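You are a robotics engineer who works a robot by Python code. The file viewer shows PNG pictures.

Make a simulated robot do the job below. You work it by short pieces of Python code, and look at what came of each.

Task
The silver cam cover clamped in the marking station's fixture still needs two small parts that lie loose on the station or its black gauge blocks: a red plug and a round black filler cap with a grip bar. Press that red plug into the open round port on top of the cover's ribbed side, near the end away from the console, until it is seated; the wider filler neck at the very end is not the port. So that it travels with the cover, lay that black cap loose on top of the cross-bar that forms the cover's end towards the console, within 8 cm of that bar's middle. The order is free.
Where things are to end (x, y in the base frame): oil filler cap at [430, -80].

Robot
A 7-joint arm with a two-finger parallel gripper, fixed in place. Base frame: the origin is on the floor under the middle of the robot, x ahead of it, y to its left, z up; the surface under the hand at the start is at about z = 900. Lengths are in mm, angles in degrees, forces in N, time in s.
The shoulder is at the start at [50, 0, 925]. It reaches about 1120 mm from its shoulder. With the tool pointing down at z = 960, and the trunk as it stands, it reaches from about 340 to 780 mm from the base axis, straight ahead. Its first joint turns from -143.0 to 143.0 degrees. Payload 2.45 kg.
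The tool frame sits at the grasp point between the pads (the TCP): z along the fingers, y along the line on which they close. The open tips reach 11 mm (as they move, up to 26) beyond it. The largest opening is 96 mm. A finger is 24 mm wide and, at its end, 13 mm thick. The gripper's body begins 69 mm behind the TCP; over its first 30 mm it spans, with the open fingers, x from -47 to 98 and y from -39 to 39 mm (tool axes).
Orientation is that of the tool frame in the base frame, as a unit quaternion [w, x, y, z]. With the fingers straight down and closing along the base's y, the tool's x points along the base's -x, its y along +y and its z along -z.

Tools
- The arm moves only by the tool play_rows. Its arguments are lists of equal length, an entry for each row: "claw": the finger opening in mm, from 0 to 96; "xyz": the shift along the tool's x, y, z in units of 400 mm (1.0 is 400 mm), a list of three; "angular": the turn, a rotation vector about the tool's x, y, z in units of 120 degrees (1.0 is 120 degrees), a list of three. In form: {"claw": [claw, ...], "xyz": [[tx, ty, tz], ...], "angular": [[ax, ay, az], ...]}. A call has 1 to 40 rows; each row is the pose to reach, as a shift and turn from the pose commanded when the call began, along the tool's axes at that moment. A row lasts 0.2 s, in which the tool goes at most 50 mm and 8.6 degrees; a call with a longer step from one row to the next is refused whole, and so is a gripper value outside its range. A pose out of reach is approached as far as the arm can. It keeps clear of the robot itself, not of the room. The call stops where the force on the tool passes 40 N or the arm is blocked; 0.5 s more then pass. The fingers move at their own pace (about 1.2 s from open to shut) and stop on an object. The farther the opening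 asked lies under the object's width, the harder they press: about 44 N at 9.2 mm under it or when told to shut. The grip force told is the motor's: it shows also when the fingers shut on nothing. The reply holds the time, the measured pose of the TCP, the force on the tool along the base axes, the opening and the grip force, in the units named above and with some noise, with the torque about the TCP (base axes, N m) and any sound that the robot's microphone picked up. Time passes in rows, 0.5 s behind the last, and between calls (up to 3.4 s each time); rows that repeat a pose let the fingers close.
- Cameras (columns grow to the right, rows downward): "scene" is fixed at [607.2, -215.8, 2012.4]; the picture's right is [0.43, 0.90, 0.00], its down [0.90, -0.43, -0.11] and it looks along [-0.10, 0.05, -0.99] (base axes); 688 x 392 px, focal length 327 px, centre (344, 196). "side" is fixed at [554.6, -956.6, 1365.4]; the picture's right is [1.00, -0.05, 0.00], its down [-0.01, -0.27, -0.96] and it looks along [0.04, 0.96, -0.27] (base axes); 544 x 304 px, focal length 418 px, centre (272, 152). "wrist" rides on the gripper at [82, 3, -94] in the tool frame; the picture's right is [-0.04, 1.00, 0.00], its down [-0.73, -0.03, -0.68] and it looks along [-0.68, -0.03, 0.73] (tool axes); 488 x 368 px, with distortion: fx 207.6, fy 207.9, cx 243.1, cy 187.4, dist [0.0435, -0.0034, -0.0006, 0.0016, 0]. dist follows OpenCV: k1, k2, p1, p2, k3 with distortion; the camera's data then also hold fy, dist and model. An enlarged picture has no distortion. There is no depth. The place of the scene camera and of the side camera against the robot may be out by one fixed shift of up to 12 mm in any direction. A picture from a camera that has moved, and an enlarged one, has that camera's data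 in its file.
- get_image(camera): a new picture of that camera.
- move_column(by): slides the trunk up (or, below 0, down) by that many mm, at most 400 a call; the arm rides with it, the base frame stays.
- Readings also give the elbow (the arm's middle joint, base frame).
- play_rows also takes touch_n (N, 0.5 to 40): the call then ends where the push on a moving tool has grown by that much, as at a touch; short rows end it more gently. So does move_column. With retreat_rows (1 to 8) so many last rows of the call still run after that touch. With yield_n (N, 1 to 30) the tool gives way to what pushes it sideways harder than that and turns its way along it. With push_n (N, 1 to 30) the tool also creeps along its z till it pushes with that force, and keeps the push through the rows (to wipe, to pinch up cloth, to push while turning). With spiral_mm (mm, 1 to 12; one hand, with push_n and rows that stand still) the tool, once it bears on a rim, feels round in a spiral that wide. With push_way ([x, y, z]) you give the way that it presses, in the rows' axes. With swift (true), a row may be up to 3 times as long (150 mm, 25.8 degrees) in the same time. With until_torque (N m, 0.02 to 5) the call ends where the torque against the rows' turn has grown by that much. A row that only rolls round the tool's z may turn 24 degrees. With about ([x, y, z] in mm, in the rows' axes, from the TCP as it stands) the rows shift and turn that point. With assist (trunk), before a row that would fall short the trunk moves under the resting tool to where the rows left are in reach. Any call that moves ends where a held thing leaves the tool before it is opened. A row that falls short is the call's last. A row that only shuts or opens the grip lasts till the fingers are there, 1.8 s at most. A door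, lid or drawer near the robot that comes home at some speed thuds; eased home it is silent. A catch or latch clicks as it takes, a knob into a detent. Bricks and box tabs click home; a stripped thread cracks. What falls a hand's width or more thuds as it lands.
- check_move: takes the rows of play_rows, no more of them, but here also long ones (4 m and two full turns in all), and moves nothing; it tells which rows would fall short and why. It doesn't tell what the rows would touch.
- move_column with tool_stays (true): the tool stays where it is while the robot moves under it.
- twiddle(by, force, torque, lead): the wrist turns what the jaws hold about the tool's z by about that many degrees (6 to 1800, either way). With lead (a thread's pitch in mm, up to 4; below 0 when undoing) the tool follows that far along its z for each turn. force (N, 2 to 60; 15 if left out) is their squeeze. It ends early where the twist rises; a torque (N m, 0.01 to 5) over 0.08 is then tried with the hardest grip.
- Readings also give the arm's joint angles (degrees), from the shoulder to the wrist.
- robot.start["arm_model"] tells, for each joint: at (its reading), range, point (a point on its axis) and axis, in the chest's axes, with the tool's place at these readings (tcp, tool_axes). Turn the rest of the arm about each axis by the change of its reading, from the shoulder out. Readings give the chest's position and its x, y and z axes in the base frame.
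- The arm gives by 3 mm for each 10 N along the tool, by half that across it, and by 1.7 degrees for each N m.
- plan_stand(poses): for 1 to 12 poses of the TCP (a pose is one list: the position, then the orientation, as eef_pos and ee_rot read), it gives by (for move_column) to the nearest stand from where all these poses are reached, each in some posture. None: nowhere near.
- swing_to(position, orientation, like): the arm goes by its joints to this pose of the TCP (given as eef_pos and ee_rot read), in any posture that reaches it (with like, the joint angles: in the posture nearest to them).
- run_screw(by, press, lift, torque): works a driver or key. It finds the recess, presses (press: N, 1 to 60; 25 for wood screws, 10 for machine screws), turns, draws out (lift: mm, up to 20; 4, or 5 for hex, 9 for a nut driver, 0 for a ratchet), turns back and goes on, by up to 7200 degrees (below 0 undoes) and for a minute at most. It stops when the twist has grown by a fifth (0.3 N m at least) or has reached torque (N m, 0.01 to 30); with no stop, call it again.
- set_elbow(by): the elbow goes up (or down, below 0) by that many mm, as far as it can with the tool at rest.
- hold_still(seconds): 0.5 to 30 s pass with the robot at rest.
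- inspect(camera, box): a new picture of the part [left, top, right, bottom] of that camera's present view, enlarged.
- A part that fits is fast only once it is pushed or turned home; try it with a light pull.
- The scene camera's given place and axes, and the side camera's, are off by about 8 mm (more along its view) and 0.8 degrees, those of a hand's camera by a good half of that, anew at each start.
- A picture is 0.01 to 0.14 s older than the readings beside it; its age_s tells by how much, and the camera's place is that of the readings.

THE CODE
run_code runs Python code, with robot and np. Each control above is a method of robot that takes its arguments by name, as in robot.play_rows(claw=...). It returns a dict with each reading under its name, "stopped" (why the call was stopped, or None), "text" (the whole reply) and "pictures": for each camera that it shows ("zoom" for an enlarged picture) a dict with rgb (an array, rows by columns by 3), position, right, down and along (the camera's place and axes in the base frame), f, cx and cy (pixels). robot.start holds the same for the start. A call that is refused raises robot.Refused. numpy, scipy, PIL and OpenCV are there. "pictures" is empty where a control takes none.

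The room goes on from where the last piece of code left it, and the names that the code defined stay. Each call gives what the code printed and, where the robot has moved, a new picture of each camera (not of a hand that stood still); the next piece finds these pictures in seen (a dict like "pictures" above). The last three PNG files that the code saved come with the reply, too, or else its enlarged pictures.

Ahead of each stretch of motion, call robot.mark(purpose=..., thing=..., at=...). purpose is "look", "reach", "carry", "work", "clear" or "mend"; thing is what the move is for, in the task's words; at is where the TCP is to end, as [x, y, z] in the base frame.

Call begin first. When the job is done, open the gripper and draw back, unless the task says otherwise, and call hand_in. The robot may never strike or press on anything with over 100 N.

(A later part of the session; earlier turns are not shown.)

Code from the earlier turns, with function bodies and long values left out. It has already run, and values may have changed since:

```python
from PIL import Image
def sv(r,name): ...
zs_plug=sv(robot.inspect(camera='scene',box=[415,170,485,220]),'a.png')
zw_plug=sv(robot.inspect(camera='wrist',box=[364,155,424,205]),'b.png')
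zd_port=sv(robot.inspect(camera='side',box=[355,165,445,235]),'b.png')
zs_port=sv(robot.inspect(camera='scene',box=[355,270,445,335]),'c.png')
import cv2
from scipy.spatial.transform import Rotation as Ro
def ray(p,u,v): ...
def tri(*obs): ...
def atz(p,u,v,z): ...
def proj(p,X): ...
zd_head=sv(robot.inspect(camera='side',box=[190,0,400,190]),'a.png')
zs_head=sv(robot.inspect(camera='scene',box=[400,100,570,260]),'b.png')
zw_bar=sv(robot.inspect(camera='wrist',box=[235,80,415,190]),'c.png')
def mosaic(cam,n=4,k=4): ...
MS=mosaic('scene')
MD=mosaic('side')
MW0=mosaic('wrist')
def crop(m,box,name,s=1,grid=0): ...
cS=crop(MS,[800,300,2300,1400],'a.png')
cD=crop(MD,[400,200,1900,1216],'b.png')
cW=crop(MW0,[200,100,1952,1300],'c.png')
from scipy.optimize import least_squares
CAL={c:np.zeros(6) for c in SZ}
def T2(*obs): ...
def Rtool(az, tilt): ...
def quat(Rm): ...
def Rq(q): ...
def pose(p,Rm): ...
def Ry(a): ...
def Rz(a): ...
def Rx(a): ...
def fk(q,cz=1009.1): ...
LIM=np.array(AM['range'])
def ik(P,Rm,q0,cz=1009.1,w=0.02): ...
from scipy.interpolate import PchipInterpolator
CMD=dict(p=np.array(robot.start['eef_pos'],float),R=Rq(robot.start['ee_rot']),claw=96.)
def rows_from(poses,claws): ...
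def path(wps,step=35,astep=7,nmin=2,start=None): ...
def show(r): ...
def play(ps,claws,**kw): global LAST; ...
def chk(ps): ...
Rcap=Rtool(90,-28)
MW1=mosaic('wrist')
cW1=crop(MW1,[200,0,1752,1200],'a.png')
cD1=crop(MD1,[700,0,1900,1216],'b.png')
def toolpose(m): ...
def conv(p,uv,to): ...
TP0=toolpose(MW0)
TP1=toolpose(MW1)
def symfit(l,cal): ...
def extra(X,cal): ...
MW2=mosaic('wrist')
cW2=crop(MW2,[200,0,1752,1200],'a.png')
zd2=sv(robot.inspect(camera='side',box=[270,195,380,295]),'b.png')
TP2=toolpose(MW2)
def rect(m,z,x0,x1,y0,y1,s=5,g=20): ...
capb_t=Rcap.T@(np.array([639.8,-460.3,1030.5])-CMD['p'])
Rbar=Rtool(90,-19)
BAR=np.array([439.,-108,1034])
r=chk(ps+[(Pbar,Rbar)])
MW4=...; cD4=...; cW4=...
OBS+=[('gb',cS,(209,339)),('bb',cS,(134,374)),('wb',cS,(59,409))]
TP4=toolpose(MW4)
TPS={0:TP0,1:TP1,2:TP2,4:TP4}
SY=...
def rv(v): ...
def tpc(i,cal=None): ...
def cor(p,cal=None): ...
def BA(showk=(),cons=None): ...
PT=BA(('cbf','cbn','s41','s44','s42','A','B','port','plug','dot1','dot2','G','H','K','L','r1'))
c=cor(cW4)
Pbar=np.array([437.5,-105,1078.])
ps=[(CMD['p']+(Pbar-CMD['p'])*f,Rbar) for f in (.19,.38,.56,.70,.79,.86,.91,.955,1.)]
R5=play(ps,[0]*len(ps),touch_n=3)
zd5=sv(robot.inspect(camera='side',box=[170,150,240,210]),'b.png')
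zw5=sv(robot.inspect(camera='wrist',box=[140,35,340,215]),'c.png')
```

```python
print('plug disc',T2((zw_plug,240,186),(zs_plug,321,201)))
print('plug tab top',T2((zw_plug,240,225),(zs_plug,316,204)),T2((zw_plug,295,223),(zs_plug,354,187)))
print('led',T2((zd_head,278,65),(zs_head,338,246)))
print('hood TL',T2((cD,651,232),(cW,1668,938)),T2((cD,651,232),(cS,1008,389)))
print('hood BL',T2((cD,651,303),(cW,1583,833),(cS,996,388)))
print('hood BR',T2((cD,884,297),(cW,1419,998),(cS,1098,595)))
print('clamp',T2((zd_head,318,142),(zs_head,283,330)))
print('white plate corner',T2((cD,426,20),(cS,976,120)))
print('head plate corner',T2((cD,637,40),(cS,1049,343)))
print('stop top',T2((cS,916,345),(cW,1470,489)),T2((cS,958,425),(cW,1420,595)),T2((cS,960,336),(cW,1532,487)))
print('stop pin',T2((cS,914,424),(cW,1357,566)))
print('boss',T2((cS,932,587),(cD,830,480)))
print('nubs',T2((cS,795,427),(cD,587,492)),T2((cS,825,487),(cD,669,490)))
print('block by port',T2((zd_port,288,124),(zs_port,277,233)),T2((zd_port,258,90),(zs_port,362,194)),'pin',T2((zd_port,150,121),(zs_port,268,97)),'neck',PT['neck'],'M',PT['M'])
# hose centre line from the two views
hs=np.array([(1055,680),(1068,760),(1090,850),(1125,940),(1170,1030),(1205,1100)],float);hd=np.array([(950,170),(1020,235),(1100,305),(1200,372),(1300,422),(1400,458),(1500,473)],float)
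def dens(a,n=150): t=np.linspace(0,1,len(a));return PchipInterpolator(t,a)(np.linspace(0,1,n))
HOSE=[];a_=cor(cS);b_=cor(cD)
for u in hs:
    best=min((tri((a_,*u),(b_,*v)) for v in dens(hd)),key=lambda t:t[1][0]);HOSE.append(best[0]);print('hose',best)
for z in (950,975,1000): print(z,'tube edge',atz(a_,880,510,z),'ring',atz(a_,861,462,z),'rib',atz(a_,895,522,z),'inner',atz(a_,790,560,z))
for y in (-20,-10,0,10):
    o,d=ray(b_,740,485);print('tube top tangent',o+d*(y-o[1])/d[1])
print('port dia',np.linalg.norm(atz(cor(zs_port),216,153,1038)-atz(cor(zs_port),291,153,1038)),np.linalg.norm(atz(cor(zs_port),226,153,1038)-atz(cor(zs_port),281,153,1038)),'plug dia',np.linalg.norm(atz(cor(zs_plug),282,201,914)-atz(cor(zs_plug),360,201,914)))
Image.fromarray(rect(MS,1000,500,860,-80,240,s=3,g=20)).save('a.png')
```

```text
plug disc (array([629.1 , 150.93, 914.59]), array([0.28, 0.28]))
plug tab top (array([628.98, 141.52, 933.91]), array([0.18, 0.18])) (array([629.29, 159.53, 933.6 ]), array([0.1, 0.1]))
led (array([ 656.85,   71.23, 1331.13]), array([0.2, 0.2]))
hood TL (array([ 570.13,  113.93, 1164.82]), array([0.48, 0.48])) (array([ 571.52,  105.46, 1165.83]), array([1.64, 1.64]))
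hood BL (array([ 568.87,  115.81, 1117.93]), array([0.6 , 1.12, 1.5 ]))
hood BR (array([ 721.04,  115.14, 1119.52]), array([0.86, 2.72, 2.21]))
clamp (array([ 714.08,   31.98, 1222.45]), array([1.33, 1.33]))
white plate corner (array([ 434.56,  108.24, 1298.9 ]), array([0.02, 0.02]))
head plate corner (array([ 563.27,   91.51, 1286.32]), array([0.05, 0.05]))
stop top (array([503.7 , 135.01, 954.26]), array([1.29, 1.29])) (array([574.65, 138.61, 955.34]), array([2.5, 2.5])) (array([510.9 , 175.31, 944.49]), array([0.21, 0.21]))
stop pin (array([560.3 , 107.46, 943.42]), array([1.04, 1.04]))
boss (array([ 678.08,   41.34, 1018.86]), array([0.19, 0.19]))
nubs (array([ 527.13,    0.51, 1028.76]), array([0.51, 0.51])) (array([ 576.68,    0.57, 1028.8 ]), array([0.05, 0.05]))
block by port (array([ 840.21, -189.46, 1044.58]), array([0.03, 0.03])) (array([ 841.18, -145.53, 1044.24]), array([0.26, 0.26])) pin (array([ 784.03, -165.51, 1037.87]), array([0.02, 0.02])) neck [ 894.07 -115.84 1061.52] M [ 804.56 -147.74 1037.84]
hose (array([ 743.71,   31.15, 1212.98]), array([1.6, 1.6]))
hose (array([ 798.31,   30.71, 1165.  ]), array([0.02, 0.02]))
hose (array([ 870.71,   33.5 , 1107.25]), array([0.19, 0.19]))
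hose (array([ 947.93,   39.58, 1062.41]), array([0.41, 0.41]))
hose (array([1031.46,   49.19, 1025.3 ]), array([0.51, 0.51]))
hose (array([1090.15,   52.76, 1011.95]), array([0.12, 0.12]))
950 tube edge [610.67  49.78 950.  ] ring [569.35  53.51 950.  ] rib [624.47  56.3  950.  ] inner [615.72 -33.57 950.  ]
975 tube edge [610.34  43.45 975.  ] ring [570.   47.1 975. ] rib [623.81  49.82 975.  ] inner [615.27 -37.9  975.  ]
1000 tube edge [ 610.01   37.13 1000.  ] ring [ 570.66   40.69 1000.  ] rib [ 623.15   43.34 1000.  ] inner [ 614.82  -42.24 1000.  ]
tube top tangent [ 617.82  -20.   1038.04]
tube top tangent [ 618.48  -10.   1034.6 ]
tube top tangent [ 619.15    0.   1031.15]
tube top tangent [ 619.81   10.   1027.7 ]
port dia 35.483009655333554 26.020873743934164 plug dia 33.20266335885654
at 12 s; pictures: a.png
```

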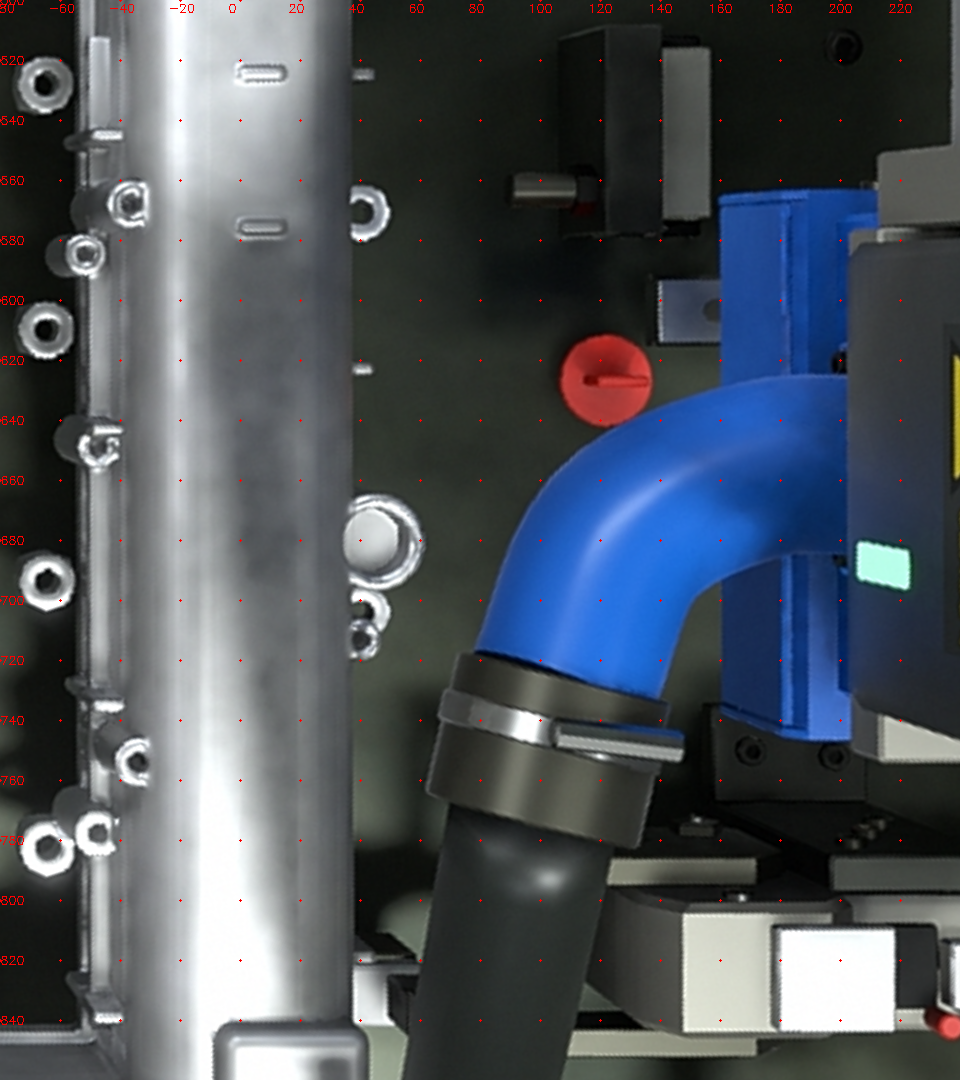

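```python
def sbox(P,lo,hi):
    lo=np.array(lo,float);hi=np.array(hi,float);q=np.abs(P-(lo+hi)/2)-(hi-lo)/2
    return np.linalg.norm(np.maximum(q,0),axis=1)+np.minimum(q.max(1),0)
def scaps(P,pts,r):
    best=np.full(len(P),1e9)
    for a,b in zip(pts[:-1],pts[1:]):
        a=np.array(a,float);b=np.array(b,float);t=((P-a)@(b-a)/((b-a)@(b-a))).clip(0,1);best=np.minimum(best,np.linalg.norm(P-a-t[:,None]*(b-a),axis=1))
    return best-r
OB={'hood':lambda P:sbox(P,(566,112,1117),(723,280,1166)),'bluebox':lambda P:sbox(P,(570,116,1160),(716,270,1275)),
'headplate':lambda P:sbox(P,(561,90,1268),(712,400,1290)),'headside':lambda P:sbox(P,(548,90,1268),(582,400,1378)),'laser':lambda P:sbox(P,(583,66,1288),(700,500,1480)),
'white':lambda P:sbox(P,(433,106,1275),(565,330,1302)),'gusset':lambda P:sbox(P,(430,135,1060),(450,330,1290)),'sensor':lambda P:sbox(P,(420,150,1070),(570,230,1225)),
'elbow':lambda P:scaps(P,[(645,120,1218),(646,80,1218),(660,52,1218),(685,35,1219),(742,31,1220)],31),'hose':lambda P:scaps(P,HOSE,24),
'tube':lambda P:scaps(P,[(450,-2,989),(860,-2,989)],43),'cover':lambda P:sbox(P,(412,-215,900),(925,-20,1042)),'flange':lambda P:sbox(P,(412,0,900),(925,62,965)),
'bossD':lambda P:sbox(P,(425,-25,900),(490,27,1038)),'boss':lambda P:sbox(P,(662,25,900),(718,58,1020)),'neck':lambda P:sbox(P,(868,-142,900),(920,-90,1063)),'farbar':lambda P:sbox(P,(835,-195,900),(925,45,1045)),
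'stop':lambda P:sbox(P,(502,122,900),(577,178,957)),'pin':lambda P:sbox(P,(553,105,935),(568,125,951)),'rail':lambda P:sbox(P,(592,167,900),(616,500,919)),
'cap':lambda P:sbox(P,(410,-135,1030),(467,-79,1073))}
def boxpts(lo,hi,n=4):
    g=np.stack(np.meshgrid(*[np.linspace(a,b,n) for a,b in zip(lo,hi)],indexing='ij'),-1).reshape(-1,3);return g
def cyl(r,z0,z1,n=4):
    a=np.linspace(0,2*np.pi,16,endpoint=False);return np.array([[r*np.cos(t),r*np.sin(t),z] for t in a for z in np.linspace(z0,z1,n)])
def handpts(op):
    h=op/2
    return {'finger':np.vstack([boxpts((-12,s*h,-20),(12,s*(h+14),25)) for s in(-1,1)]+[boxpts((-13,s*(h+2),-69),(13,s*(h+22),-15)) for s in(-1,1)]),
    'body':np.vstack([boxpts((-25,-40,-125),(25,40,-67),5),boxpts((-47,-19,-114),(-25,19,-74)),cyl(35,-155,-120)]),'cam':np.vstack([boxpts((66,-15,-122),(102,22,-84)),boxpts((30,-8,-135),(90,12,-105))]),'j7':cyl(50,-190,-155)}
CY=np.vstack([cyl(37,-50,50,5),cyl(10,-60,60,2)])
def armpts(q,cz=1009.5):
    _,_,H=fk(q,cz);out=[]
    for i in range(5,12):
        h,a=H[i];e1=np.cross(a,[.1,.2,1]);e1/=np.linalg.norm(e1);B=np.array([e1,np.cross(a,e1),a]);out.append(h+CY@B)
    a=H[9][0]-H[8][0];l=np.linalg.norm(a);a=a/l;e1=H[8][1];out.append(H[8][0]+cyl(50,20,l-20)@np.array([e1,np.cross(a,e1),a]))
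    return np.vstack(out)
def clear(P,Rm,q=None,op=30,top=4,skip=()):
    parts={k:P+v@Rm.T for k,v in handpts(op).items()}
    if q is not None: parts['arm']=armpts(q)
    l=sorted((round(float(f(v).min())),k,o) for k,v in parts.items() for o,f in OB.items() if (k,o) not in skip);return l[:top]
def ik3(P,Rm,q0,j3,cz=1009.5):
    def r(q):
        p,R2,_=fk(q,cz);return np.r_[p-P,300*Ro.from_matrix(R2@Rm.T).as_rotvec(),0.3*(q[2]-j3)]
    s=least_squares(r,np.clip(q0,LIM[:,0]+.01,LIM[:,1]-.01),bounds=(LIM[:,0],LIM[:,1]));return s.x,np.linalg.norm(s.fun[:6])
PLUG=np.array([629.1,150.8,914.])
for az in (90,70,60,50):
  for t in (30,35,40):
    Rm=Rtool(az,t);h=np.array([np.cos(np.radians(az)),np.sin(np.radians(az)),0]);P=PLUG+[0,0,9]+5*h-25*Rm[:,2]
    print(az,t,clear(P,Rm,None,top=3,skip=[('finger','rail')]))
    for j3 in (-12,0,12):
        q,e=ik3(P,Rm,np.array([0,15,j3,15,20,25,120.]),j3);v=armpts(q);print('    ',q.round(),round(e,1),sorted((round(float(f(v).min())),o) for o,f in OB.items())[:2])
```

```text
90 30 [(9, 'j7', 'hood'), (10, 'cam', 'hood'), (11, 'body', 'boss')]
     [ 13.  15. -12.  19.  52.  23.  69.] 0.0 [(-17, 'elbow'), (12, 'hood')]
     [ 0. 15.  0. 19. 34. 21. 72.] 0.0 [(-17, 'elbow'), (13, 'hood')]
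     [-13.  15.  12.  19.  15.  21.  79.] 0.0 [(-16, 'elbow'), (13, 'hood')]
90 35 [(0, 'body', 'boss'), (2, 'body', 'tube'), (11, 'cam', 'hood')]
     [ 16.  15. -12.  19.  57.  23.  64.] 0.0 [(-1, 'elbow'), (23, 'cover')]
     [ 3. 15.  0. 20. 40. 21. 67.] 0.0 [(1, 'elbow'), (23, 'cover')]
     [-10.  15.  12.  19.  20.  21.  73.] 0.0 [(5, 'elbow'), (23, 'cover')]
90 40 [(-9, 'body', 'tube'), (-7, 'body', 'boss'), (-3, 'j7', 'tube')]
     [ 18.  15. -12.  19.  62.  24.  60.] 0.0 [(7, 'cover'), (15, 'tube')]
     [ 5. 16.  0. 20. 44. 22. 62.] 0.0 [(6, 'cover'), (15, 'tube')]
     [-8. 16. 12. 19. 26. 21. 68.] 0.0 [(5, 'cover'), (14, 'tube')]
70 30 [(5, 'j7', 'hood'), (8, 'finger', 'stop'), (10, 'cam', 'hood')]
     [ 10.  12. -12.  23.  62.  18.  76.] 0.0 [(6, 'hood'), (13, 'elbow')]
     [-1. 13.  0. 23. 41. 15. 83.] 0.0 [(6, 'hood'), (13, 'elbow')]
     [-12.  12.  12.  23.  15.  14.  95.] 0.0 [(6, 'hood'), (16, 'elbow')]
70 35 [(2, 'body', 'tube'), (7, 'finger', 'stop'), (11, 'cam', 'hood')]
     [ 12.  12. -12.  24.  70.  18.  68.] 0.0 [(25, 'hood'), (26, 'white')]
     [ 1. 13.  0. 24. 49. 15. 73.] 0.0 [(24, 'hood'), (27, 'tube')]
     [-9. 12. 12. 23. 24. 14. 85.] 0.0 [(22, 'hood'), (27, 'tube')]
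70 40 [(-8, 'body', 'tube'), (-1, 'j7', 'tube'), (4, 'body', 'flange')]
     [ 13.  12. -12.  24.  77.  19.  60.] 0.0 [(9, 'cover'), (14, 'tube')]
     [ 4. 13.  0. 25. 58. 16. 64.] 0.0 [(8, 'cover'), (13, 'tube')]
     [-6. 13. 12. 24. 33. 13. 75.] 0.0 [(9, 'cover'), (12, 'tube')]
60 30 [(1, 'j7', 'hood'), (7, 'finger', 'stop'), (10, 'cam', 'hood')]
     [  7.  11. -12.  24.  67.  16.  81.] 0.0 [(-1, 'hood'), (7, 'white')]
     [-2. 12.  0. 25. 44. 13. 89.] 0.0 [(-2, 'hood'), (12, 'bluebox')]
     [-12.  11.  12.  24.  13.  11. 105.] 0.0 [(-3, 'hood'), (10, 'bluebox')]
60 35 [(6, 'finger', 'stop'), (7, 'body', 'tube'), (11, 'cam', 'hood')]
     [  9.  11. -12.  26.  77.  16.  70.] 0.0 [(17, 'white'), (18, 'hood')]
     [-0. 12.  0. 26. 56. 12. 76.] 0.0 [(16, 'hood'), (29, 'bluebox')]
     [-9. 11. 12. 25. 25. 10. 92.] 0.0 [(13, 'hood'), (29, 'tube')]
60 40 [(-3, 'body', 'tube'), (2, 'finger', 'stop'), (2, 'j7', 'tube')]
     [ 10.  11. -12.  27.  86.  17.  60.] 0.0 [(15, 'tube'), (17, 'cover')]
     [ 2. 12.  0. 27. 67. 13. 63.] 0.0 [(15, 'tube'), (17, 'cover')]
     [-6. 11. 12. 26. 39. 10. 77.] 0.0 [(13, 'tube'), (14, 'cover')]
50 30 [(-5, 'j7', 'hood'), (7, 'finger', 'stop'), (10, 'cam', 'hood')]
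     [  4.  10. -12.  26.  71.  13.  86.] 0.0 [(-10, 'hood'), (3, 'white')]
     [-4. 11.  0. 26. 46. 10. 96.] 0.0 [(-6, 'hood'), (4, 'bluebox')]
     [-13.  11.  12.  26.   8.   8. 119.] 0.0 [(-6, 'hood'), (2, 'bluebox')]
50 35 [(5, 'finger', 'stop'), (6, 'j7', 'hood'), (11, 'cam', 'hood')]
     [  5.  10. -12.  27.  84.  14.  73.] 0.0 [(7, 'hood'), (12, 'white')]
     [-2. 11.  0. 27. 63.  9. 78.] 0.0 [(5, 'hood'), (23, 'bluebox')]
     [-10.  10.  12.  27.  25.   7. 101.] 0.0 [(6, 'hood'), (22, 'bluebox')]
50 40 [(2, 'finger', 'stop'), (5, 'body', 'flange'), (6, 'body', 'tube')]
     [  6.  10. -12.  28.  96.  15.  60.] 0.0 [(21, 'tube'), (21, 'white')]
     [-0. 11.  0. 28. 79. 10. 60.] 0.0 [(21, 'tube'), (25, 'bossD')]
     [-7. 10. 12. 28. 49.  6. 75.] 0.0 [(18, 'tube'), (21, 'hood')]
at 12 s; pictures: none, as the robot has not moved
```

```python
hD=crop(MD,[200,0,680,520],'a.png',s=2.2);c=cor(hD)
P0,R0=tpc(0)
def ontool(uv,ty,c=c,P0=P0,R0=R0):
    o,d=ray(c,*uv);o=R0.T@(o-P0);d=R0.T@d;return o+d*(ty-o[1])/d[1]
f=lambda u,v:((u-200)*2.2,v*2.2)
for nm,uv,ty in [('cam left',(225,183),-6),('cam top',(260,145),-6),('cam bottom',(268,222),-6),('cam right',(302,183),-6),('body bl',(413,262),-39),('body br',(535,262),-39),('body tl',(402,147),-39),('box br',(603,250),-18),('box tr',(597,160),-18),('box bl',(552,250),-18),('tip l',(448,487),-61),('tip r',(508,487),-61)]:
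    print(nm,ontool(f(*uv),ty))
print('white plate',[atz(cor(cS),*uv,1299) for uv in [(976,120),(1200,17),(1062,288)]])
h2=crop(MD,[700,150,1400,700],'b.png',s=2)
h3=crop(MS,[1500,250,2100,800],'c.png',s=2)
```

```text
cam left [ 105.74   -6.   -108.24]
cam top [  89.46   -6.   -122.99]
cam bottom [ 90.75  -6.   -92.52]
cam right [  74.78   -6.   -107.87]
body bl [ 22.02 -39.   -78.17]
body br [-25.73 -39.   -77.54]
body tl [  20.84  -39.   -122.  ]
box br [-47.61 -18.   -80.34]
box tr [ -48.47  -18.   -115.83]
box bl [-26.99 -18.   -80.61]
tip l [ 11.18 -61.     8.05]
tip r [-12.41 -61.     8.47]
white plate [array([ 434.6 ,  108.19, 1299.  ]), array([ 434.91,  249.53, 1299.  ]), array([ 539.77,  106.77, 1299.  ])]
at 12 s; pictures: a.png, b.png, c.png
```

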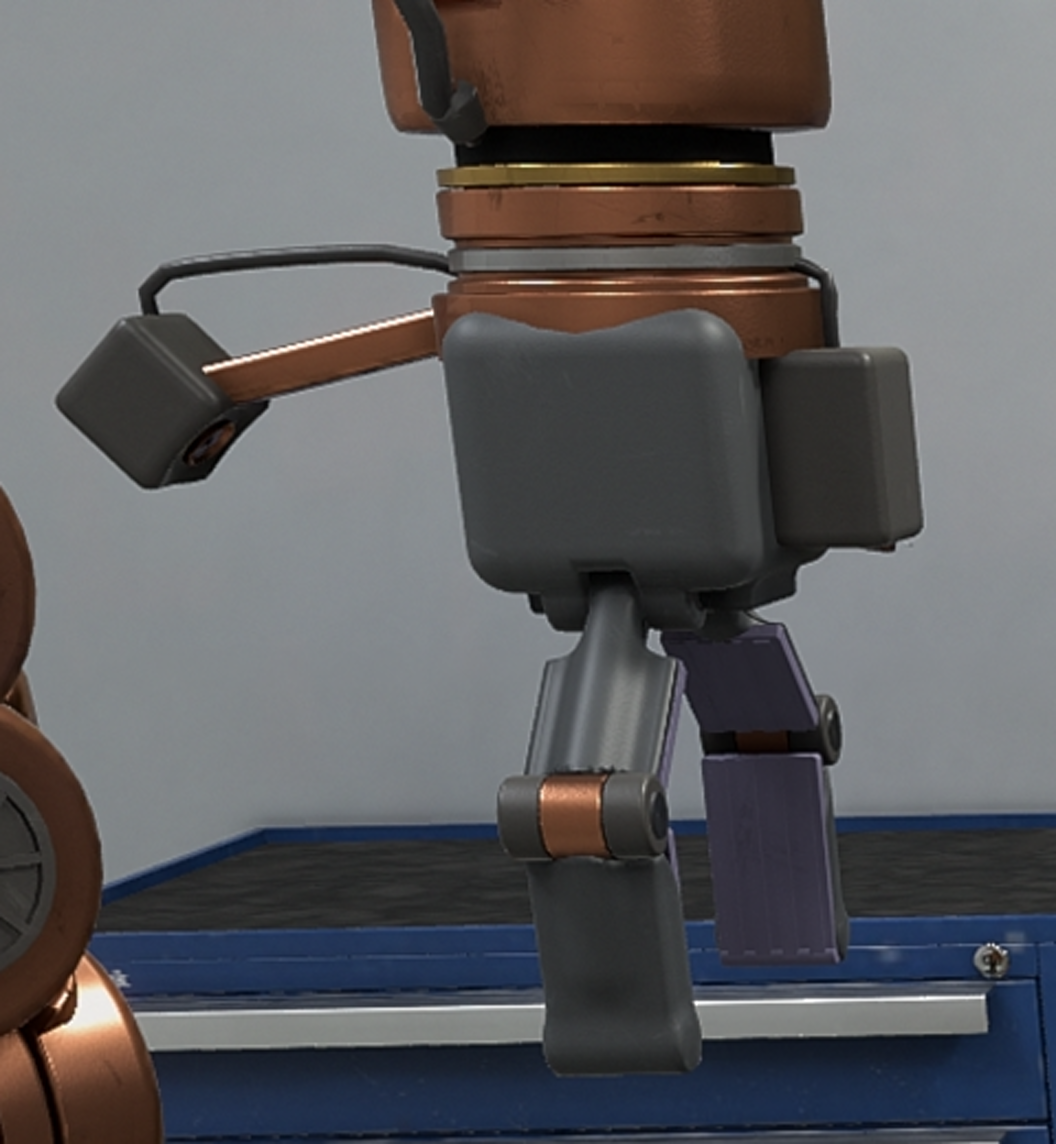

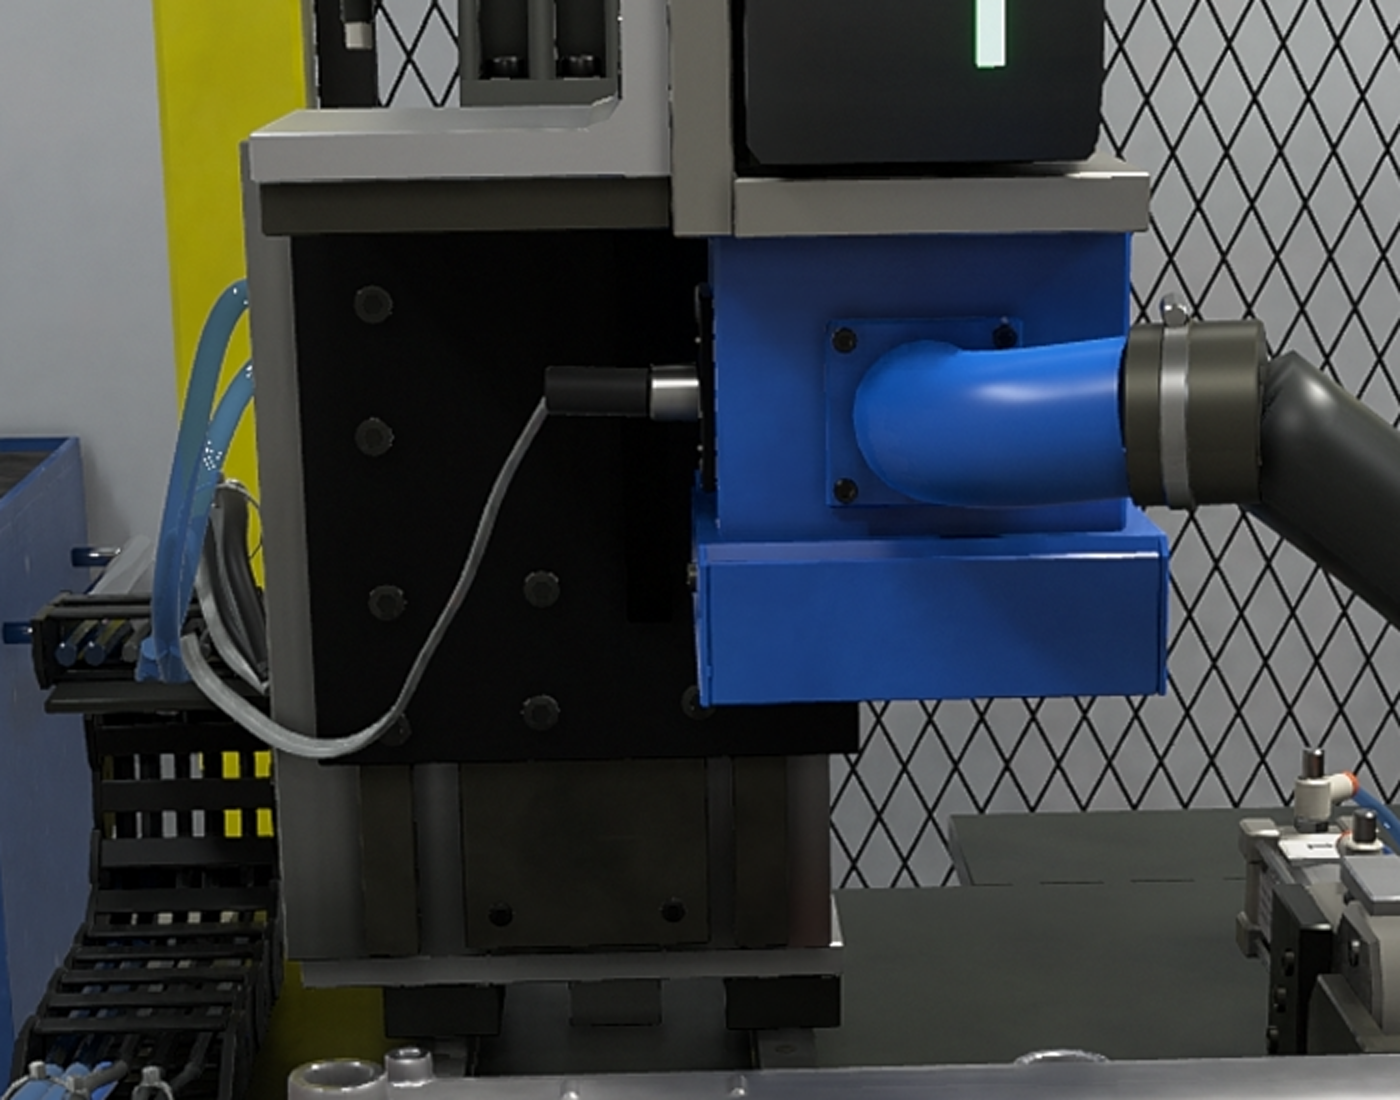

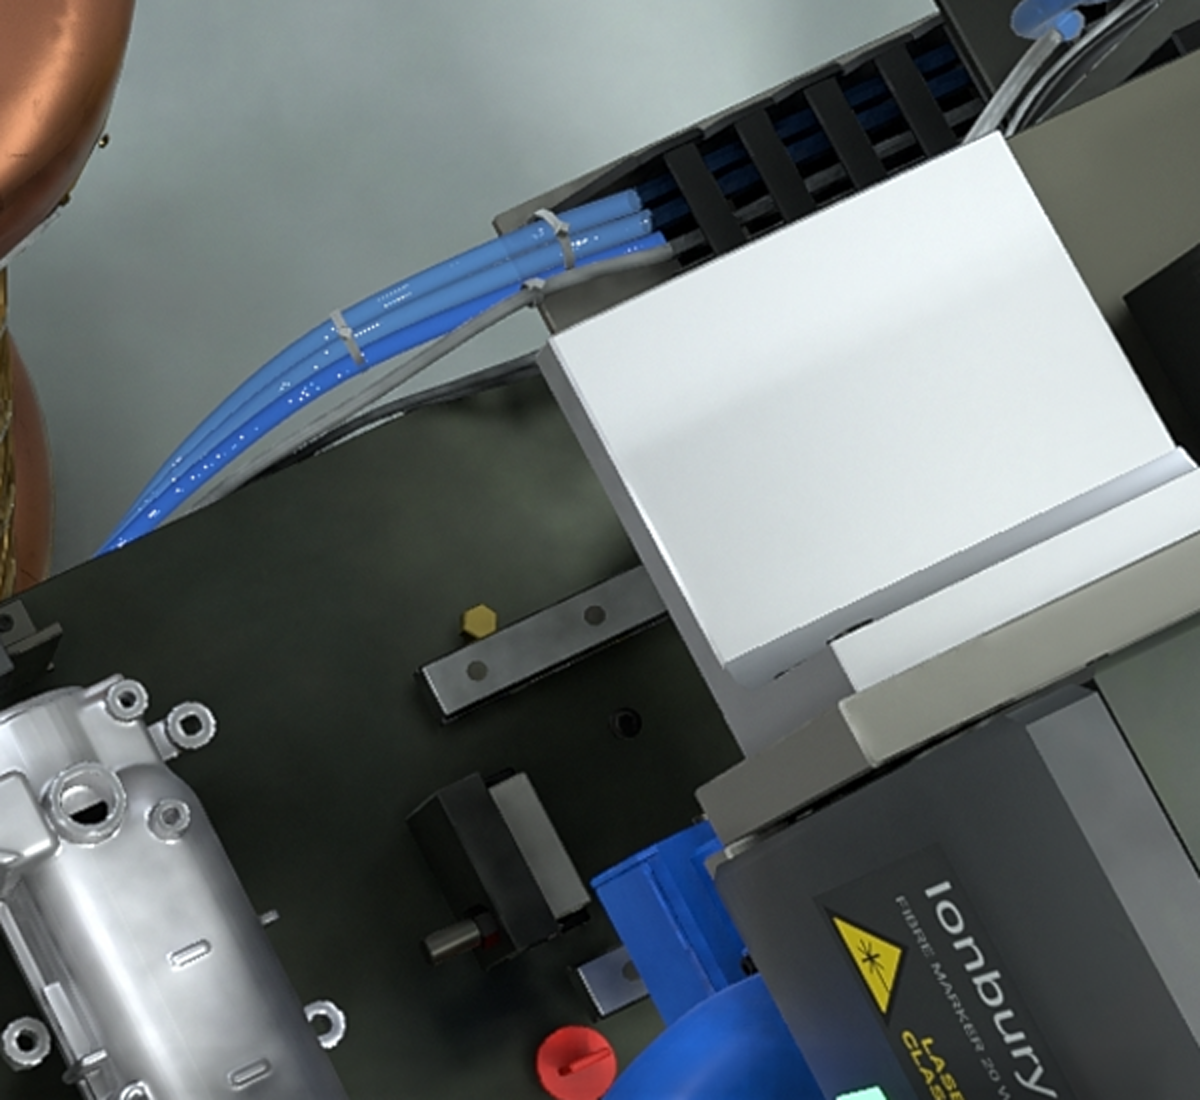

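```python
del OB['gusset']
OB['sensor']=lambda P:sbox(P,(400,185,1060),(570,260,1225))
OB['white']=lambda P:sbox(P,(433,106,1262),(565,330,1302))
OB['column']=lambda P:sbox(P,(350,245,900),(640,500,1300))
CAMP=np.array([[x,y,z] for y in(-8,7,22) for x,z in[(106,-107),(90,-123),(90,-91),(74,-107),(98,-99),(98,-115)]]+[[x,y,-108-(80-x)*.26+dz] for x in(40,55,70) for y in(-8,15) for dz in(-4,4)])
def handpts(op):
    h=op/2
    return {'finger':np.vstack([boxpts((-12,s*h,-15),(12,s*(h+14),25),5) for s in(-1,1)]+[boxpts((-13,s*(h+3),-33),(13,s*(h+22),-15)) for s in(-1,1)]+[np.array([[x,s*((h+20)*(1-t)+30*t-d),-28-42*t] for x in(-12,12) for t in np.linspace(0,1,6) for d in(0,14)]) for s in(-1,1)]),
    'body':np.vstack([boxpts((-25,-40,-123),(25,40,-77),5),boxpts((-15,-35,-77),(15,35,-68)),boxpts((-48,-19,-116),(-25,19,-79)),cyl(36,-155,-120)]),'cam':CAMP,'j7':cyl(48,-190,-157)}
def Pgrasp(Rm,base=None,gap=3,lead=4):
    base=PLUG if base is None else base
    z=Rm[:,2];h=np.array([z[0],z[1],0]);s=np.linalg.norm(h);h/=s
    return base+[0,0,gap+11*s]+lead*h-25*z
for flip in (0,1):
 for az in (-10,0,10,20,30,40,55,65):
  for t in (33,37,41,45,50):
    Rm=Rtool(az+180,-t) if flip else Rtool(az,t);P=Pgrasp(Rm)
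    q,e=ik3(P,Rm,np.array([-10,10,-5,28,0,5,0 if flip else 150.]),-5)
    cl=clear(P,Rm,q,op=32,top=3,skip=[('finger','rail')])
    if cl[0][0]>0: print(flip,az,t,cl,q.round(),round(e,1))
```

```text
0 10 45 [(1, 'finger', 'stop'), (2, 'arm', 'sensor'), (7, 'body', 'stop')] [-17.   9.   0.  33.  14.  -8. 172.] 0.1
0 20 41 [(2, 'finger', 'stop'), (7, 'arm', 'white'), (14, 'body', 'stop')] [-13.   9.   4.  32.  -5.  -4. 172.] 0.2
0 30 37 [(1, 'finger', 'stop'), (7, 'j7', 'hood'), (15, 'arm', 'white')] [-13.   9.  10.  30. -24.  -0. 172.] 0.4
0 55 33 [(3, 'finger', 'stop'), (5, 'arm', 'hood'), (8, 'j7', 'hood')] [ 2. 11. -5. 26. 64. 12. 79.] 0.0
0 65 33 [(4, 'finger', 'stop'), (7, 'body', 'tube'), (14, 'arm', 'hood')] [ 4. 12. -5. 25. 58. 15. 76.] 0.0
1 10 45 [(1, 'finger', 'stop'), (3, 'arm', 'sensor'), (10, 'j7', 'sensor')] [-16.   9.  -5.  33.   2.  -7.  12.] 0.0
1 20 41 [(2, 'finger', 'stop'), (7, 'arm', 'white'), (12, 'cam', 'stop')] [-10.   9.  -5.  32. -36.  -6.  36.] 0.0
1 30 37 [(1, 'finger', 'stop'), (2, 'cam', 'flange'), (3, 'arm', 'hood')] [ -6.   9.  -5.  30. -77.  -6.  66.] 0.0
at 12 s; pictures: none, as the robot has not moved
```

```python
def bright(name,g=0.5):
    im=np.asarray(Image.open(name))/255.;Image.fromarray((255*im**g).astype(np.uint8)).save(name)
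sW=crop(MW0,[1480,480,1800,780],'a.png',s=3.5);bright('a.png')
sS=crop(MS,[1660,610,1870,830],'b.png',s=5);bright('b.png')
```

```text
at 12 s; pictures: a.png, b.png
```

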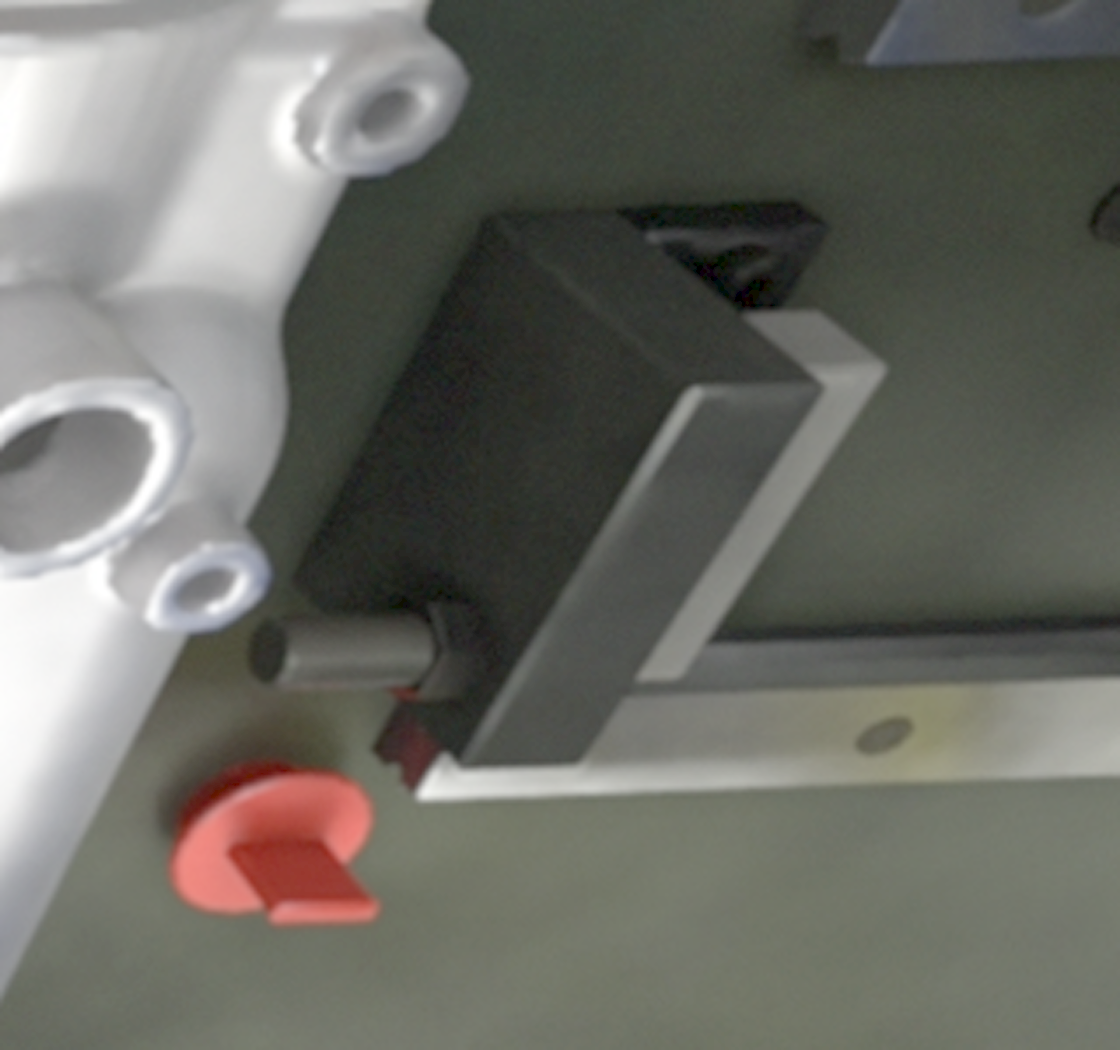

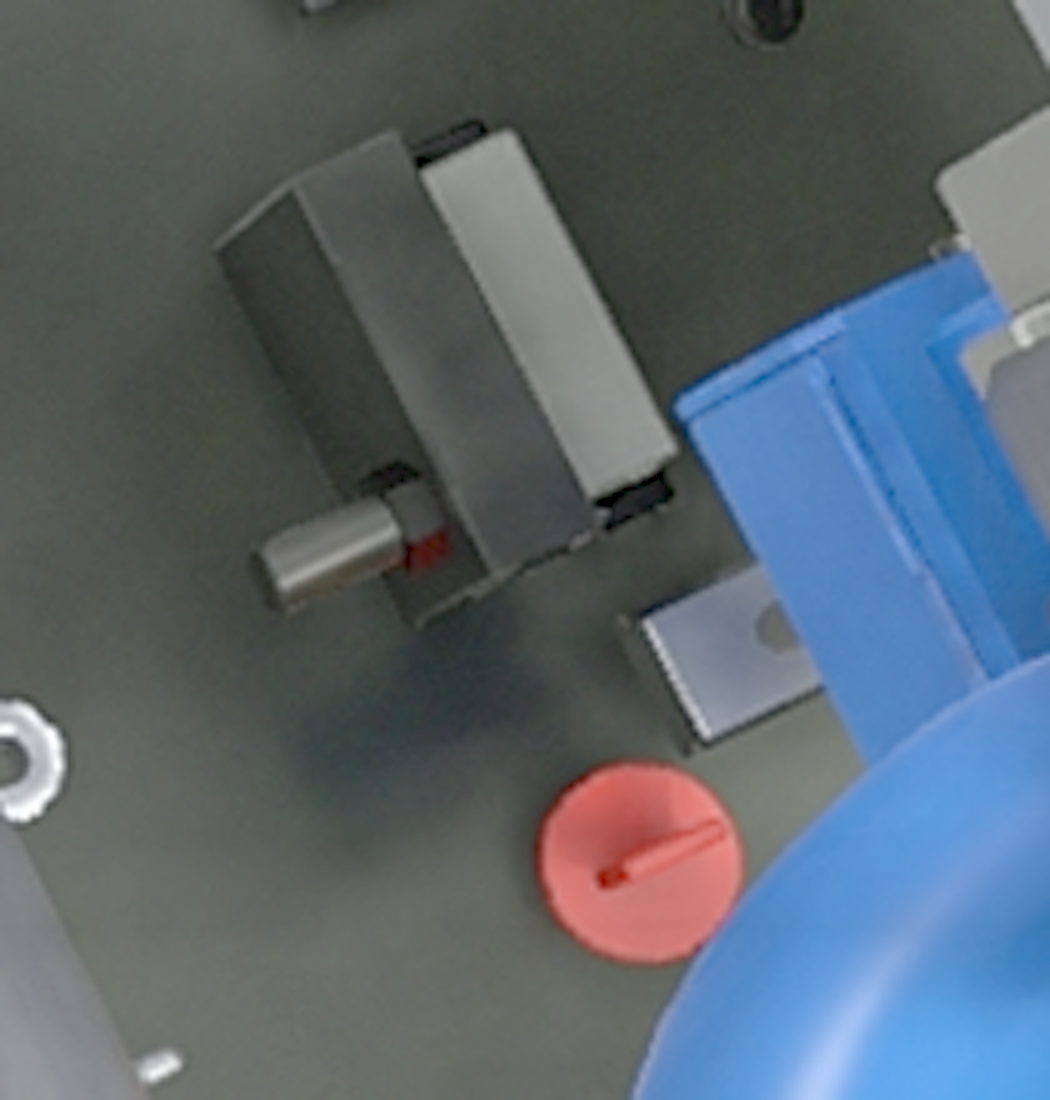

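```python
new=dict(st1=((295,183),(692,385)),st2=((396,130),(822,385)),st3=((500,576),(462,766)),st4=((602,524),(581,764)),st0=((217,248),(486,215)),sg=((511,128),(886,368)),spin=((268,580),(268,652)),rl=((708,742),(417,800)),tab1=((626,868),(271,914)),tab2=((725,826),(378,911)))
for k,(a,b) in new.items():
    print(k,T2((sS,*a),(sW,*b)));OBS+=[(k,cS,conv(sS,a,cS)),(k,cW,conv(sW,b,cW))]
print('tab base',T2((sS,599,881),(sW,231,851)),T2((sS,641,863),(sW,273,843)))
```

```text
st1 (array([505.04, 137.79, 954.31]), array([0.14, 0.14]))
st2 (array([504.65, 155.74, 955.92]), array([0.28, 0.28]))
st3 (array([576.8 , 138.07, 955.08]), array([0.19, 0.19]))
st4 (array([576.35, 156.42, 956.11]), array([0.11, 0.11]))
st0 (array([505.22, 137.47, 903.38]), array([0.33, 0.33]))
sg (array([511.28, 177.86, 942.13]), array([0.36, 0.36]))
spin (array([561.26, 107.21, 942.73]), array([0.38, 0.38]))
rl (array([615.82, 168.68, 919.06]), array([0.12, 0.12]))
tab1 (array([628.58, 141.06, 934.17]), array([0.44, 0.44]))
tab2 (array([629.03, 159.55, 934.05]), array([0.22, 0.22]))
tab base (array([628.87, 142.26, 916.75]), array([0.03, 0.03])) (array([629.14, 150.83, 914.71]), array([0.23, 0.23]))
at 12 s; pictures: none, as the robot has not moved
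```

```python
OB['stop']=lambda P:np.minimum(sbox(P,(504,137.5,900),(577,157,956)),sbox(P,(504,150,900),(577,179,943)))
OB['pin']=lambda P:np.minimum(sbox(P,(555,107,937),(567.5,138,949)),sbox(P,(550,129,932),(572,138,954)))
OB['sensor']=lambda P:sbox(P,(400,200,1060),(570,260,1225))
OB['flange']=lambda P:np.minimum(sbox(P,(412,0,900),(925,56,962)),sbox(P,(560,0,900),(580,62,965)))
PLUG=np.array([629.1,150.8,914.6])
for flip in (0,1):
 for az in (0,10,20,25,30,35,40,45,50,55,60,65,70,75):
  best=None
  for t in (31,33,35,37,39,41,43,45,47):
    Rm=Rtool(az+180,-t) if flip else Rtool(az,t);P=Pgrasp(Rm)
    if flip and az>40: continue
    for j3 in (-8,0,8):
        q,e=ik3(P,Rm,np.array([-10,10,j3,28,0 if flip else 60,5,0 if flip else 80.]),j3)
        if e>1: continue
        cl=clear(P,Rm,q,op=28 if az<45 else 22,top=5,skip=[('finger','rail')])
        if best is None or [c[0] for c in cl]>[c[0] for c in best[1]]: best=(t,cl,q.round())
  if best: print(flip,az,*best)
```

```text
0 0 45 [(-11, 'arm', 'sensor'), (1, 'j7', 'sensor'), (7, 'finger', 'stop'), (9, 'body', 'stop'), (11, 'finger', 'pin')] [-22.   9.   0.  32.  41.  -8. 158.]
0 10 43 [(6, 'finger', 'stop'), (9, 'arm', 'white'), (12, 'body', 'stop'), (16, 'arm', 'sensor'), (17, 'finger', 'pin')] [-17.   9.  -0.  32.  14.  -6. 172.]
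0 20 39 [(6, 'arm', 'white'), (7, 'finger', 'stop'), (17, 'j7', 'hood'), (19, 'body', 'stop'), (20, 'finger', 'pin')] [-15.   9.   8.  31.  23.  -3. 140.]
0 25 39 [(6, 'finger', 'stop'), (9, 'arm', 'white'), (16, 'j7', 'hood'), (17, 'finger', 'pin'), (21, 'cam', 'hood')] [-13.   9.   8.  31.  -4.  -2. 160.]
0 30 37 [(5, 'finger', 'stop'), (7, 'j7', 'hood'), (15, 'arm', 'white'), (17, 'finger', 'pin'), (20, 'cam', 'hood')] [-13.   9.  10.  30. -24.  -0. 172.]
0 35 37 [(3, 'finger', 'stop'), (6, 'arm', 'hood'), (8, 'j7', 'hood'), (16, 'finger', 'pin'), (20, 'cam', 'hood')] [-10.   9.   8.  30.  72.   2.  73.]
0 40 37 [(2, 'finger', 'stop'), (8, 'arm', 'hood'), (13, 'j7', 'hood'), (14, 'finger', 'pin'), (18, 'body', 'flange')] [-4. 10.  0. 29. 82.  7. 69.]
0 45 37 [(3, 'finger', 'stop'), (11, 'arm', 'hood'), (12, 'finger', 'pin'), (12, 'j7', 'hood'), (15, 'body', 'flange')] [ 2. 10. -8. 28. 88. 11. 68.]
0 50 35 [(5, 'finger', 'stop'), (8, 'arm', 'hood'), (8, 'j7', 'hood'), (12, 'finger', 'pin'), (13, 'body', 'tube')] [ 3. 10. -8. 27. 78. 12. 73.]
0 55 35 [(5, 'finger', 'stop'), (9, 'body', 'tube'), (11, 'finger', 'pin'), (13, 'j7', 'hood'), (14, 'arm', 'hood')] [ 4. 11. -8. 27. 74. 13. 72.]
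0 60 33 [(7, 'finger', 'stop'), (10, 'arm', 'hood'), (10, 'body', 'tube'), (10, 'j7', 'hood'), (13, 'finger', 'pin')] [ 5. 11. -8. 25. 66. 15. 76.]
0 65 33 [(7, 'body', 'tube'), (9, 'finger', 'stop'), (14, 'arm', 'hood'), (14, 'finger', 'pin'), (14, 'j7', 'hood')] [ 6. 12. -8. 24. 63. 16. 74.]
0 70 31 [(10, 'body', 'tube'), (10, 'j7', 'hood'), (11, 'arm', 'hood'), (11, 'finger', 'stop'), (16, 'finger', 'pin')] [ 7. 12. -8. 23. 57. 17. 76.]
0 75 31 [(9, 'body', 'tube'), (11, 'arm', 'elbow'), (13, 'arm', 'hood'), (13, 'j7', 'hood'), (14, 'finger', 'stop')] [-7. 13.  8. 22. 25. 16. 85.]
1 0 43 [(-11, 'arm', 'sensor'), (1, 'j7', 'sensor'), (8, 'finger', 'stop'), (13, 'body', 'sensor'), (13, 'finger', 'pin')] [-19.   9.  -8.  32.  29.  -5.   1.]
1 10 43 [(6, 'finger', 'stop'), (10, 'arm', 'white'), (14, 'arm', 'sensor'), (16, 'cam', 'stop'), (17, 'finger', 'pin')] [-15.   8.  -8.  32.  -9.  -6.  27.]
1 20 39 [(6, 'arm', 'white'), (7, 'finger', 'stop'), (17, 'j7', 'hood'), (19, 'cam', 'stop'), (20, 'finger', 'pin')] [-15.   9.   8.  31.  23.  -3. -40.]
1 25 39 [(6, 'finger', 'stop'), (9, 'arm', 'white'), (16, 'j7', 'hood'), (17, 'finger', 'pin'), (19, 'cam', 'flange')] [-13.   9.   8.  31.  -4.  -2. -20.]
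1 30 37 [(5, 'finger', 'stop'), (7, 'j7', 'hood'), (9, 'cam', 'flange'), (12, 'arm', 'hood'), (17, 'finger', 'pin')] [-12.   9.   8.  30. -75.  -1.  46.]
1 35 37 [(3, 'finger', 'stop'), (4, 'cam', 'flange'), (6, 'arm', 'hood'), (8, 'j7', 'hood'), (13, 'cam', 'tube')] [ -10.    9.    8.   30.   72.    2. -107.]
1 40 35 [(2, 'arm', 'hood'), (3, 'cam', 'tube'), (3, 'finger', 'stop'), (5, 'cam', 'flange'), (7, 'j7', 'hood')] [-10.  10.   8.  28.  44.   4. -83.]
at 12 s; pictures: none, as the robot has not moved
```

```python
PORT=PT['port'].copy()
for az,t in ((8,40),(10,39),(12,40)):
  Rm=Rtool(az+180,-t);P=Pgrasp(Rm,lead=8);print(az,t,P,clear(P,Rm,None,op=32,top=6))
  for cz in (1009,930,860,800,750):
    for j3 in (-10,0,8):
        q,e=ik3(P,Rm,np.array([-15,10,j3,28,0,8,0.]),j3,cz);v=armpts(q,cz)
        q2,e2=ik3(P-120*Rm[:,2],Rm,q,j3,cz);v2=armpts(q2,cz)
        if az==10: print('   ',cz,q.round(),round(e,1),sorted((round(float(f(v).min())),o) for o,f in OB.items())[:2],'| back',q2.round(),round(e2,1),sorted((round(float(f(v2).min())),o) for o,f in OB.items())[:1])
for cz in (1009,930,860,800,750):
    Rm=Rtool(170,-39);P=Pgrasp(Rm,PORT+[0,0,2],lead=8)
    print(cz,ik3(P,Rm,np.array([15,15,0,10,0,20,0.]),0,cz),ik3(P+[0,0,50],Rm,np.array([15,15,0,10,0,20,0.]),0,cz), ik3(np.array([438,-90,1140.]),Rbar,np.array(R5['joint angles']),-10,cz))
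```

```text
8 40 [621.11 149.68 943.82] [(6, 'finger', 'rail'), (10, 'cam', 'stop'), (14, 'finger', 'stop'), (17, 'j7', 'sensor'), (20, 'body', 'sensor'), (21, 'j7', 'hood')]
10 39 [621.48 149.46 943.95] [(6, 'finger', 'rail'), (10, 'cam', 'stop'), (13, 'finger', 'stop'), (17, 'j7', 'hood'), (20, 'j7', 'sensor'), (22, 'body', 'sensor')]
    1009 [-13.   9. -10.  31. -36.  -4.  56.] 0.0 [(-10, 'white'), (14, 'hood')] | back [-16.   2. -10.  33.  86.   3. -67.] 0.0 [(2, 'white')]
    1009 [-17.   9.  -0.  31.  25.  -3. -20.] 0.0 [(-4, 'white'), (13, 'sensor')] | back [-18.   2.  -0.  33. -75.   2.  81.] 0.0 [(1, 'white')]
    1009 [-20.   9.   8.  31.  51.  -6. -57.] 0.0 [(-4, 'white'), (13, 'sensor')] | back [-20.   2.   8.  33.  88.  -6. -92.] 0.0 [(1, 'white')]
    930 [-11.   6. -10.  29.  66.   4. -48.] 0.0 [(5, 'white'), (12, 'sensor')] | back [-13.   0. -10.  31.  39.   7. -22.] 0.0 [(16, 'white')]
    930 [-17.   6.  -0.  29. -40.   2.  45.] 0.0 [(6, 'white'), (14, 'sensor')] | back [-18.   0.  -0.  31. -16.   6.  22.] 0.0 [(20, 'white')]
    930 [-21.   6.   8.  29. -78.   5.  72.] 0.0 [(2, 'white'), (14, 'hood')] | back [-22.   0.   8.  31. -52.   9.  48.] 0.0 [(6, 'white')]
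    860 [ -9.   4. -10.  27.  37.   7. -19.] 0.0 [(13, 'sensor'), (33, 'white')] | back [-10.  -1. -10.  28.  29.  12. -12.] 0.0 [(21, 'white')]
    860 [-17.   4.  -0.  27. -13.   6.  18.] 0.0 [(13, 'sensor'), (27, 'hood')] | back [-18.  -1.  -0.  28.  -9.  11.  14.] 0.0 [(22, 'white')]
    860 [-22.   4.   8.  27. -48.   8.  42.] 0.0 [(14, 'sensor'), (16, 'hood')] | back [-25.  -1.   8.  28. -38.  13.  33.] 0.0 [(17, 'white')]
    800 [ -7.   3. -10.  25.  28.  11. -11.] 0.0 [(13, 'sensor'), (40, 'hood')] | back [ -6.  -1. -10.  24.  26.  16.  -9.] 0.0 [(23, 'white')]
    800 [-17.   4.  -0.  25.  -8.  10.  12.] 0.0 [(14, 'sensor'), (32, 'hood')] | back [-18.  -1.  -0.  25.  -7.  15.  12.] 0.0 [(24, 'white')]
    800 [-24.   3.   8.  25. -36.  11.  30.] 0.0 [(12, 'sensor'), (19, 'hood')] | back [-28.  -1.   8.  25. -33.  16.  27.] 0.0 [(19, 'white')]
    750 [ -5.   3. -10.  23.  25.  14.  -8.] 0.0 [(13, 'sensor'), (39, 'hood')] | back [ -2.  -1. -10.  22.  25.  19.  -7.] 0.0 [(24, 'white')]
    750 [-17.   3.  -0.  23.  -7.  13.  10.] 0.0 [(14, 'sensor'), (34, 'hood')] | back [-18.  -1.  -0.  22.  -6.  19.  10.] 0.0 [(24, 'white')]
    750 [-26.   3.   8.  23. -31.  14.  24.] 0.0 [(12, 'sensor'), (23, 'hood')] | back [-31.  -1.   8.  22. -30.  20.  23.] 0.0 [(20, 'white')]
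12 40 [621.21 149.12 943.82] [(6, 'finger', 'rail'), (12, 'cam', 'stop'), (12, 'finger', 'stop'), (20, 'j7', 'hood'), (24, 'finger', 'pin'), (25, 'body', 'sensor')]
1009 (array([14.81, 14.53,  0.  , 15.37,  5.14, 12.04, -7.89]), np.float64(1.9595889472215883e-12)) (array([14.82, 14.15,  0.  , 13.46,  4.3 , 14.97, -6.79]), np.float64(9.163826482293735e-12)) (array([  9.08,   0.98, -10.  ,  24.74,   1.18,  25.11,  82.17]), np.float64(6.968402299019015e-13))
930 (array([14.83, 14.11,  0.  , 12.09,  3.94, 16.82, -6.26]), np.float64(2.1339452878759224e-12)) (array([14.84, 14.47,  0.  ,  9.13,  3.48, 20.41, -5.44]), np.float64(4.414424544074263e-13)) (array([ 13.27,   0.81, -10.  ,  20.42,   1.39,  30.58,  78.41]), np.float64(9.662180257516447e-12))
860 (array([14.85, 14.81,  0.  ,  7.64,  3.34, 22.05, -5.13]), np.float64(2.637474705486682e-13)) (array([14.9 , 16.68,  0.  ,  2.28,  3.11, 27.32, -4.25]), np.float64(2.298172209711867e-13)) (array([ 17.98,   1.55, -10.  ,  15.57,   1.71,  35.84,  75.22]), np.float64(2.7181717349346225e-13))
800 (array([14.91, 17.47,  0.  ,  0.51,  3.09, 28.88, -4.  ]), np.float64(2.481891659261756e-13)) (array([14.59, 19.43,  0.2 , -4.73,  2.99, 33.19, -3.36]), np.float64(17.206680222861102)) (array([14.59,  2.42, -7.23, 12.34, -4.91, 39.  , 75.27]), np.float64(13.747099556806043))
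750 (array([14.59, 19.43,  0.2 , -4.73,  2.99, 33.19, -3.36]), np.float64(17.206680238205863)) (array([14.57, 18.41,  0.21, -4.64,  2.96, 33.09, -3.22]), np.float64(41.533154654409046)) (array([16.26,  1.78, -7.36, 11.54, -4.78, 39.  , 72.98]), np.float64(45.367199320232395))
at 12 s; pictures: none, as the robot has not moved
```

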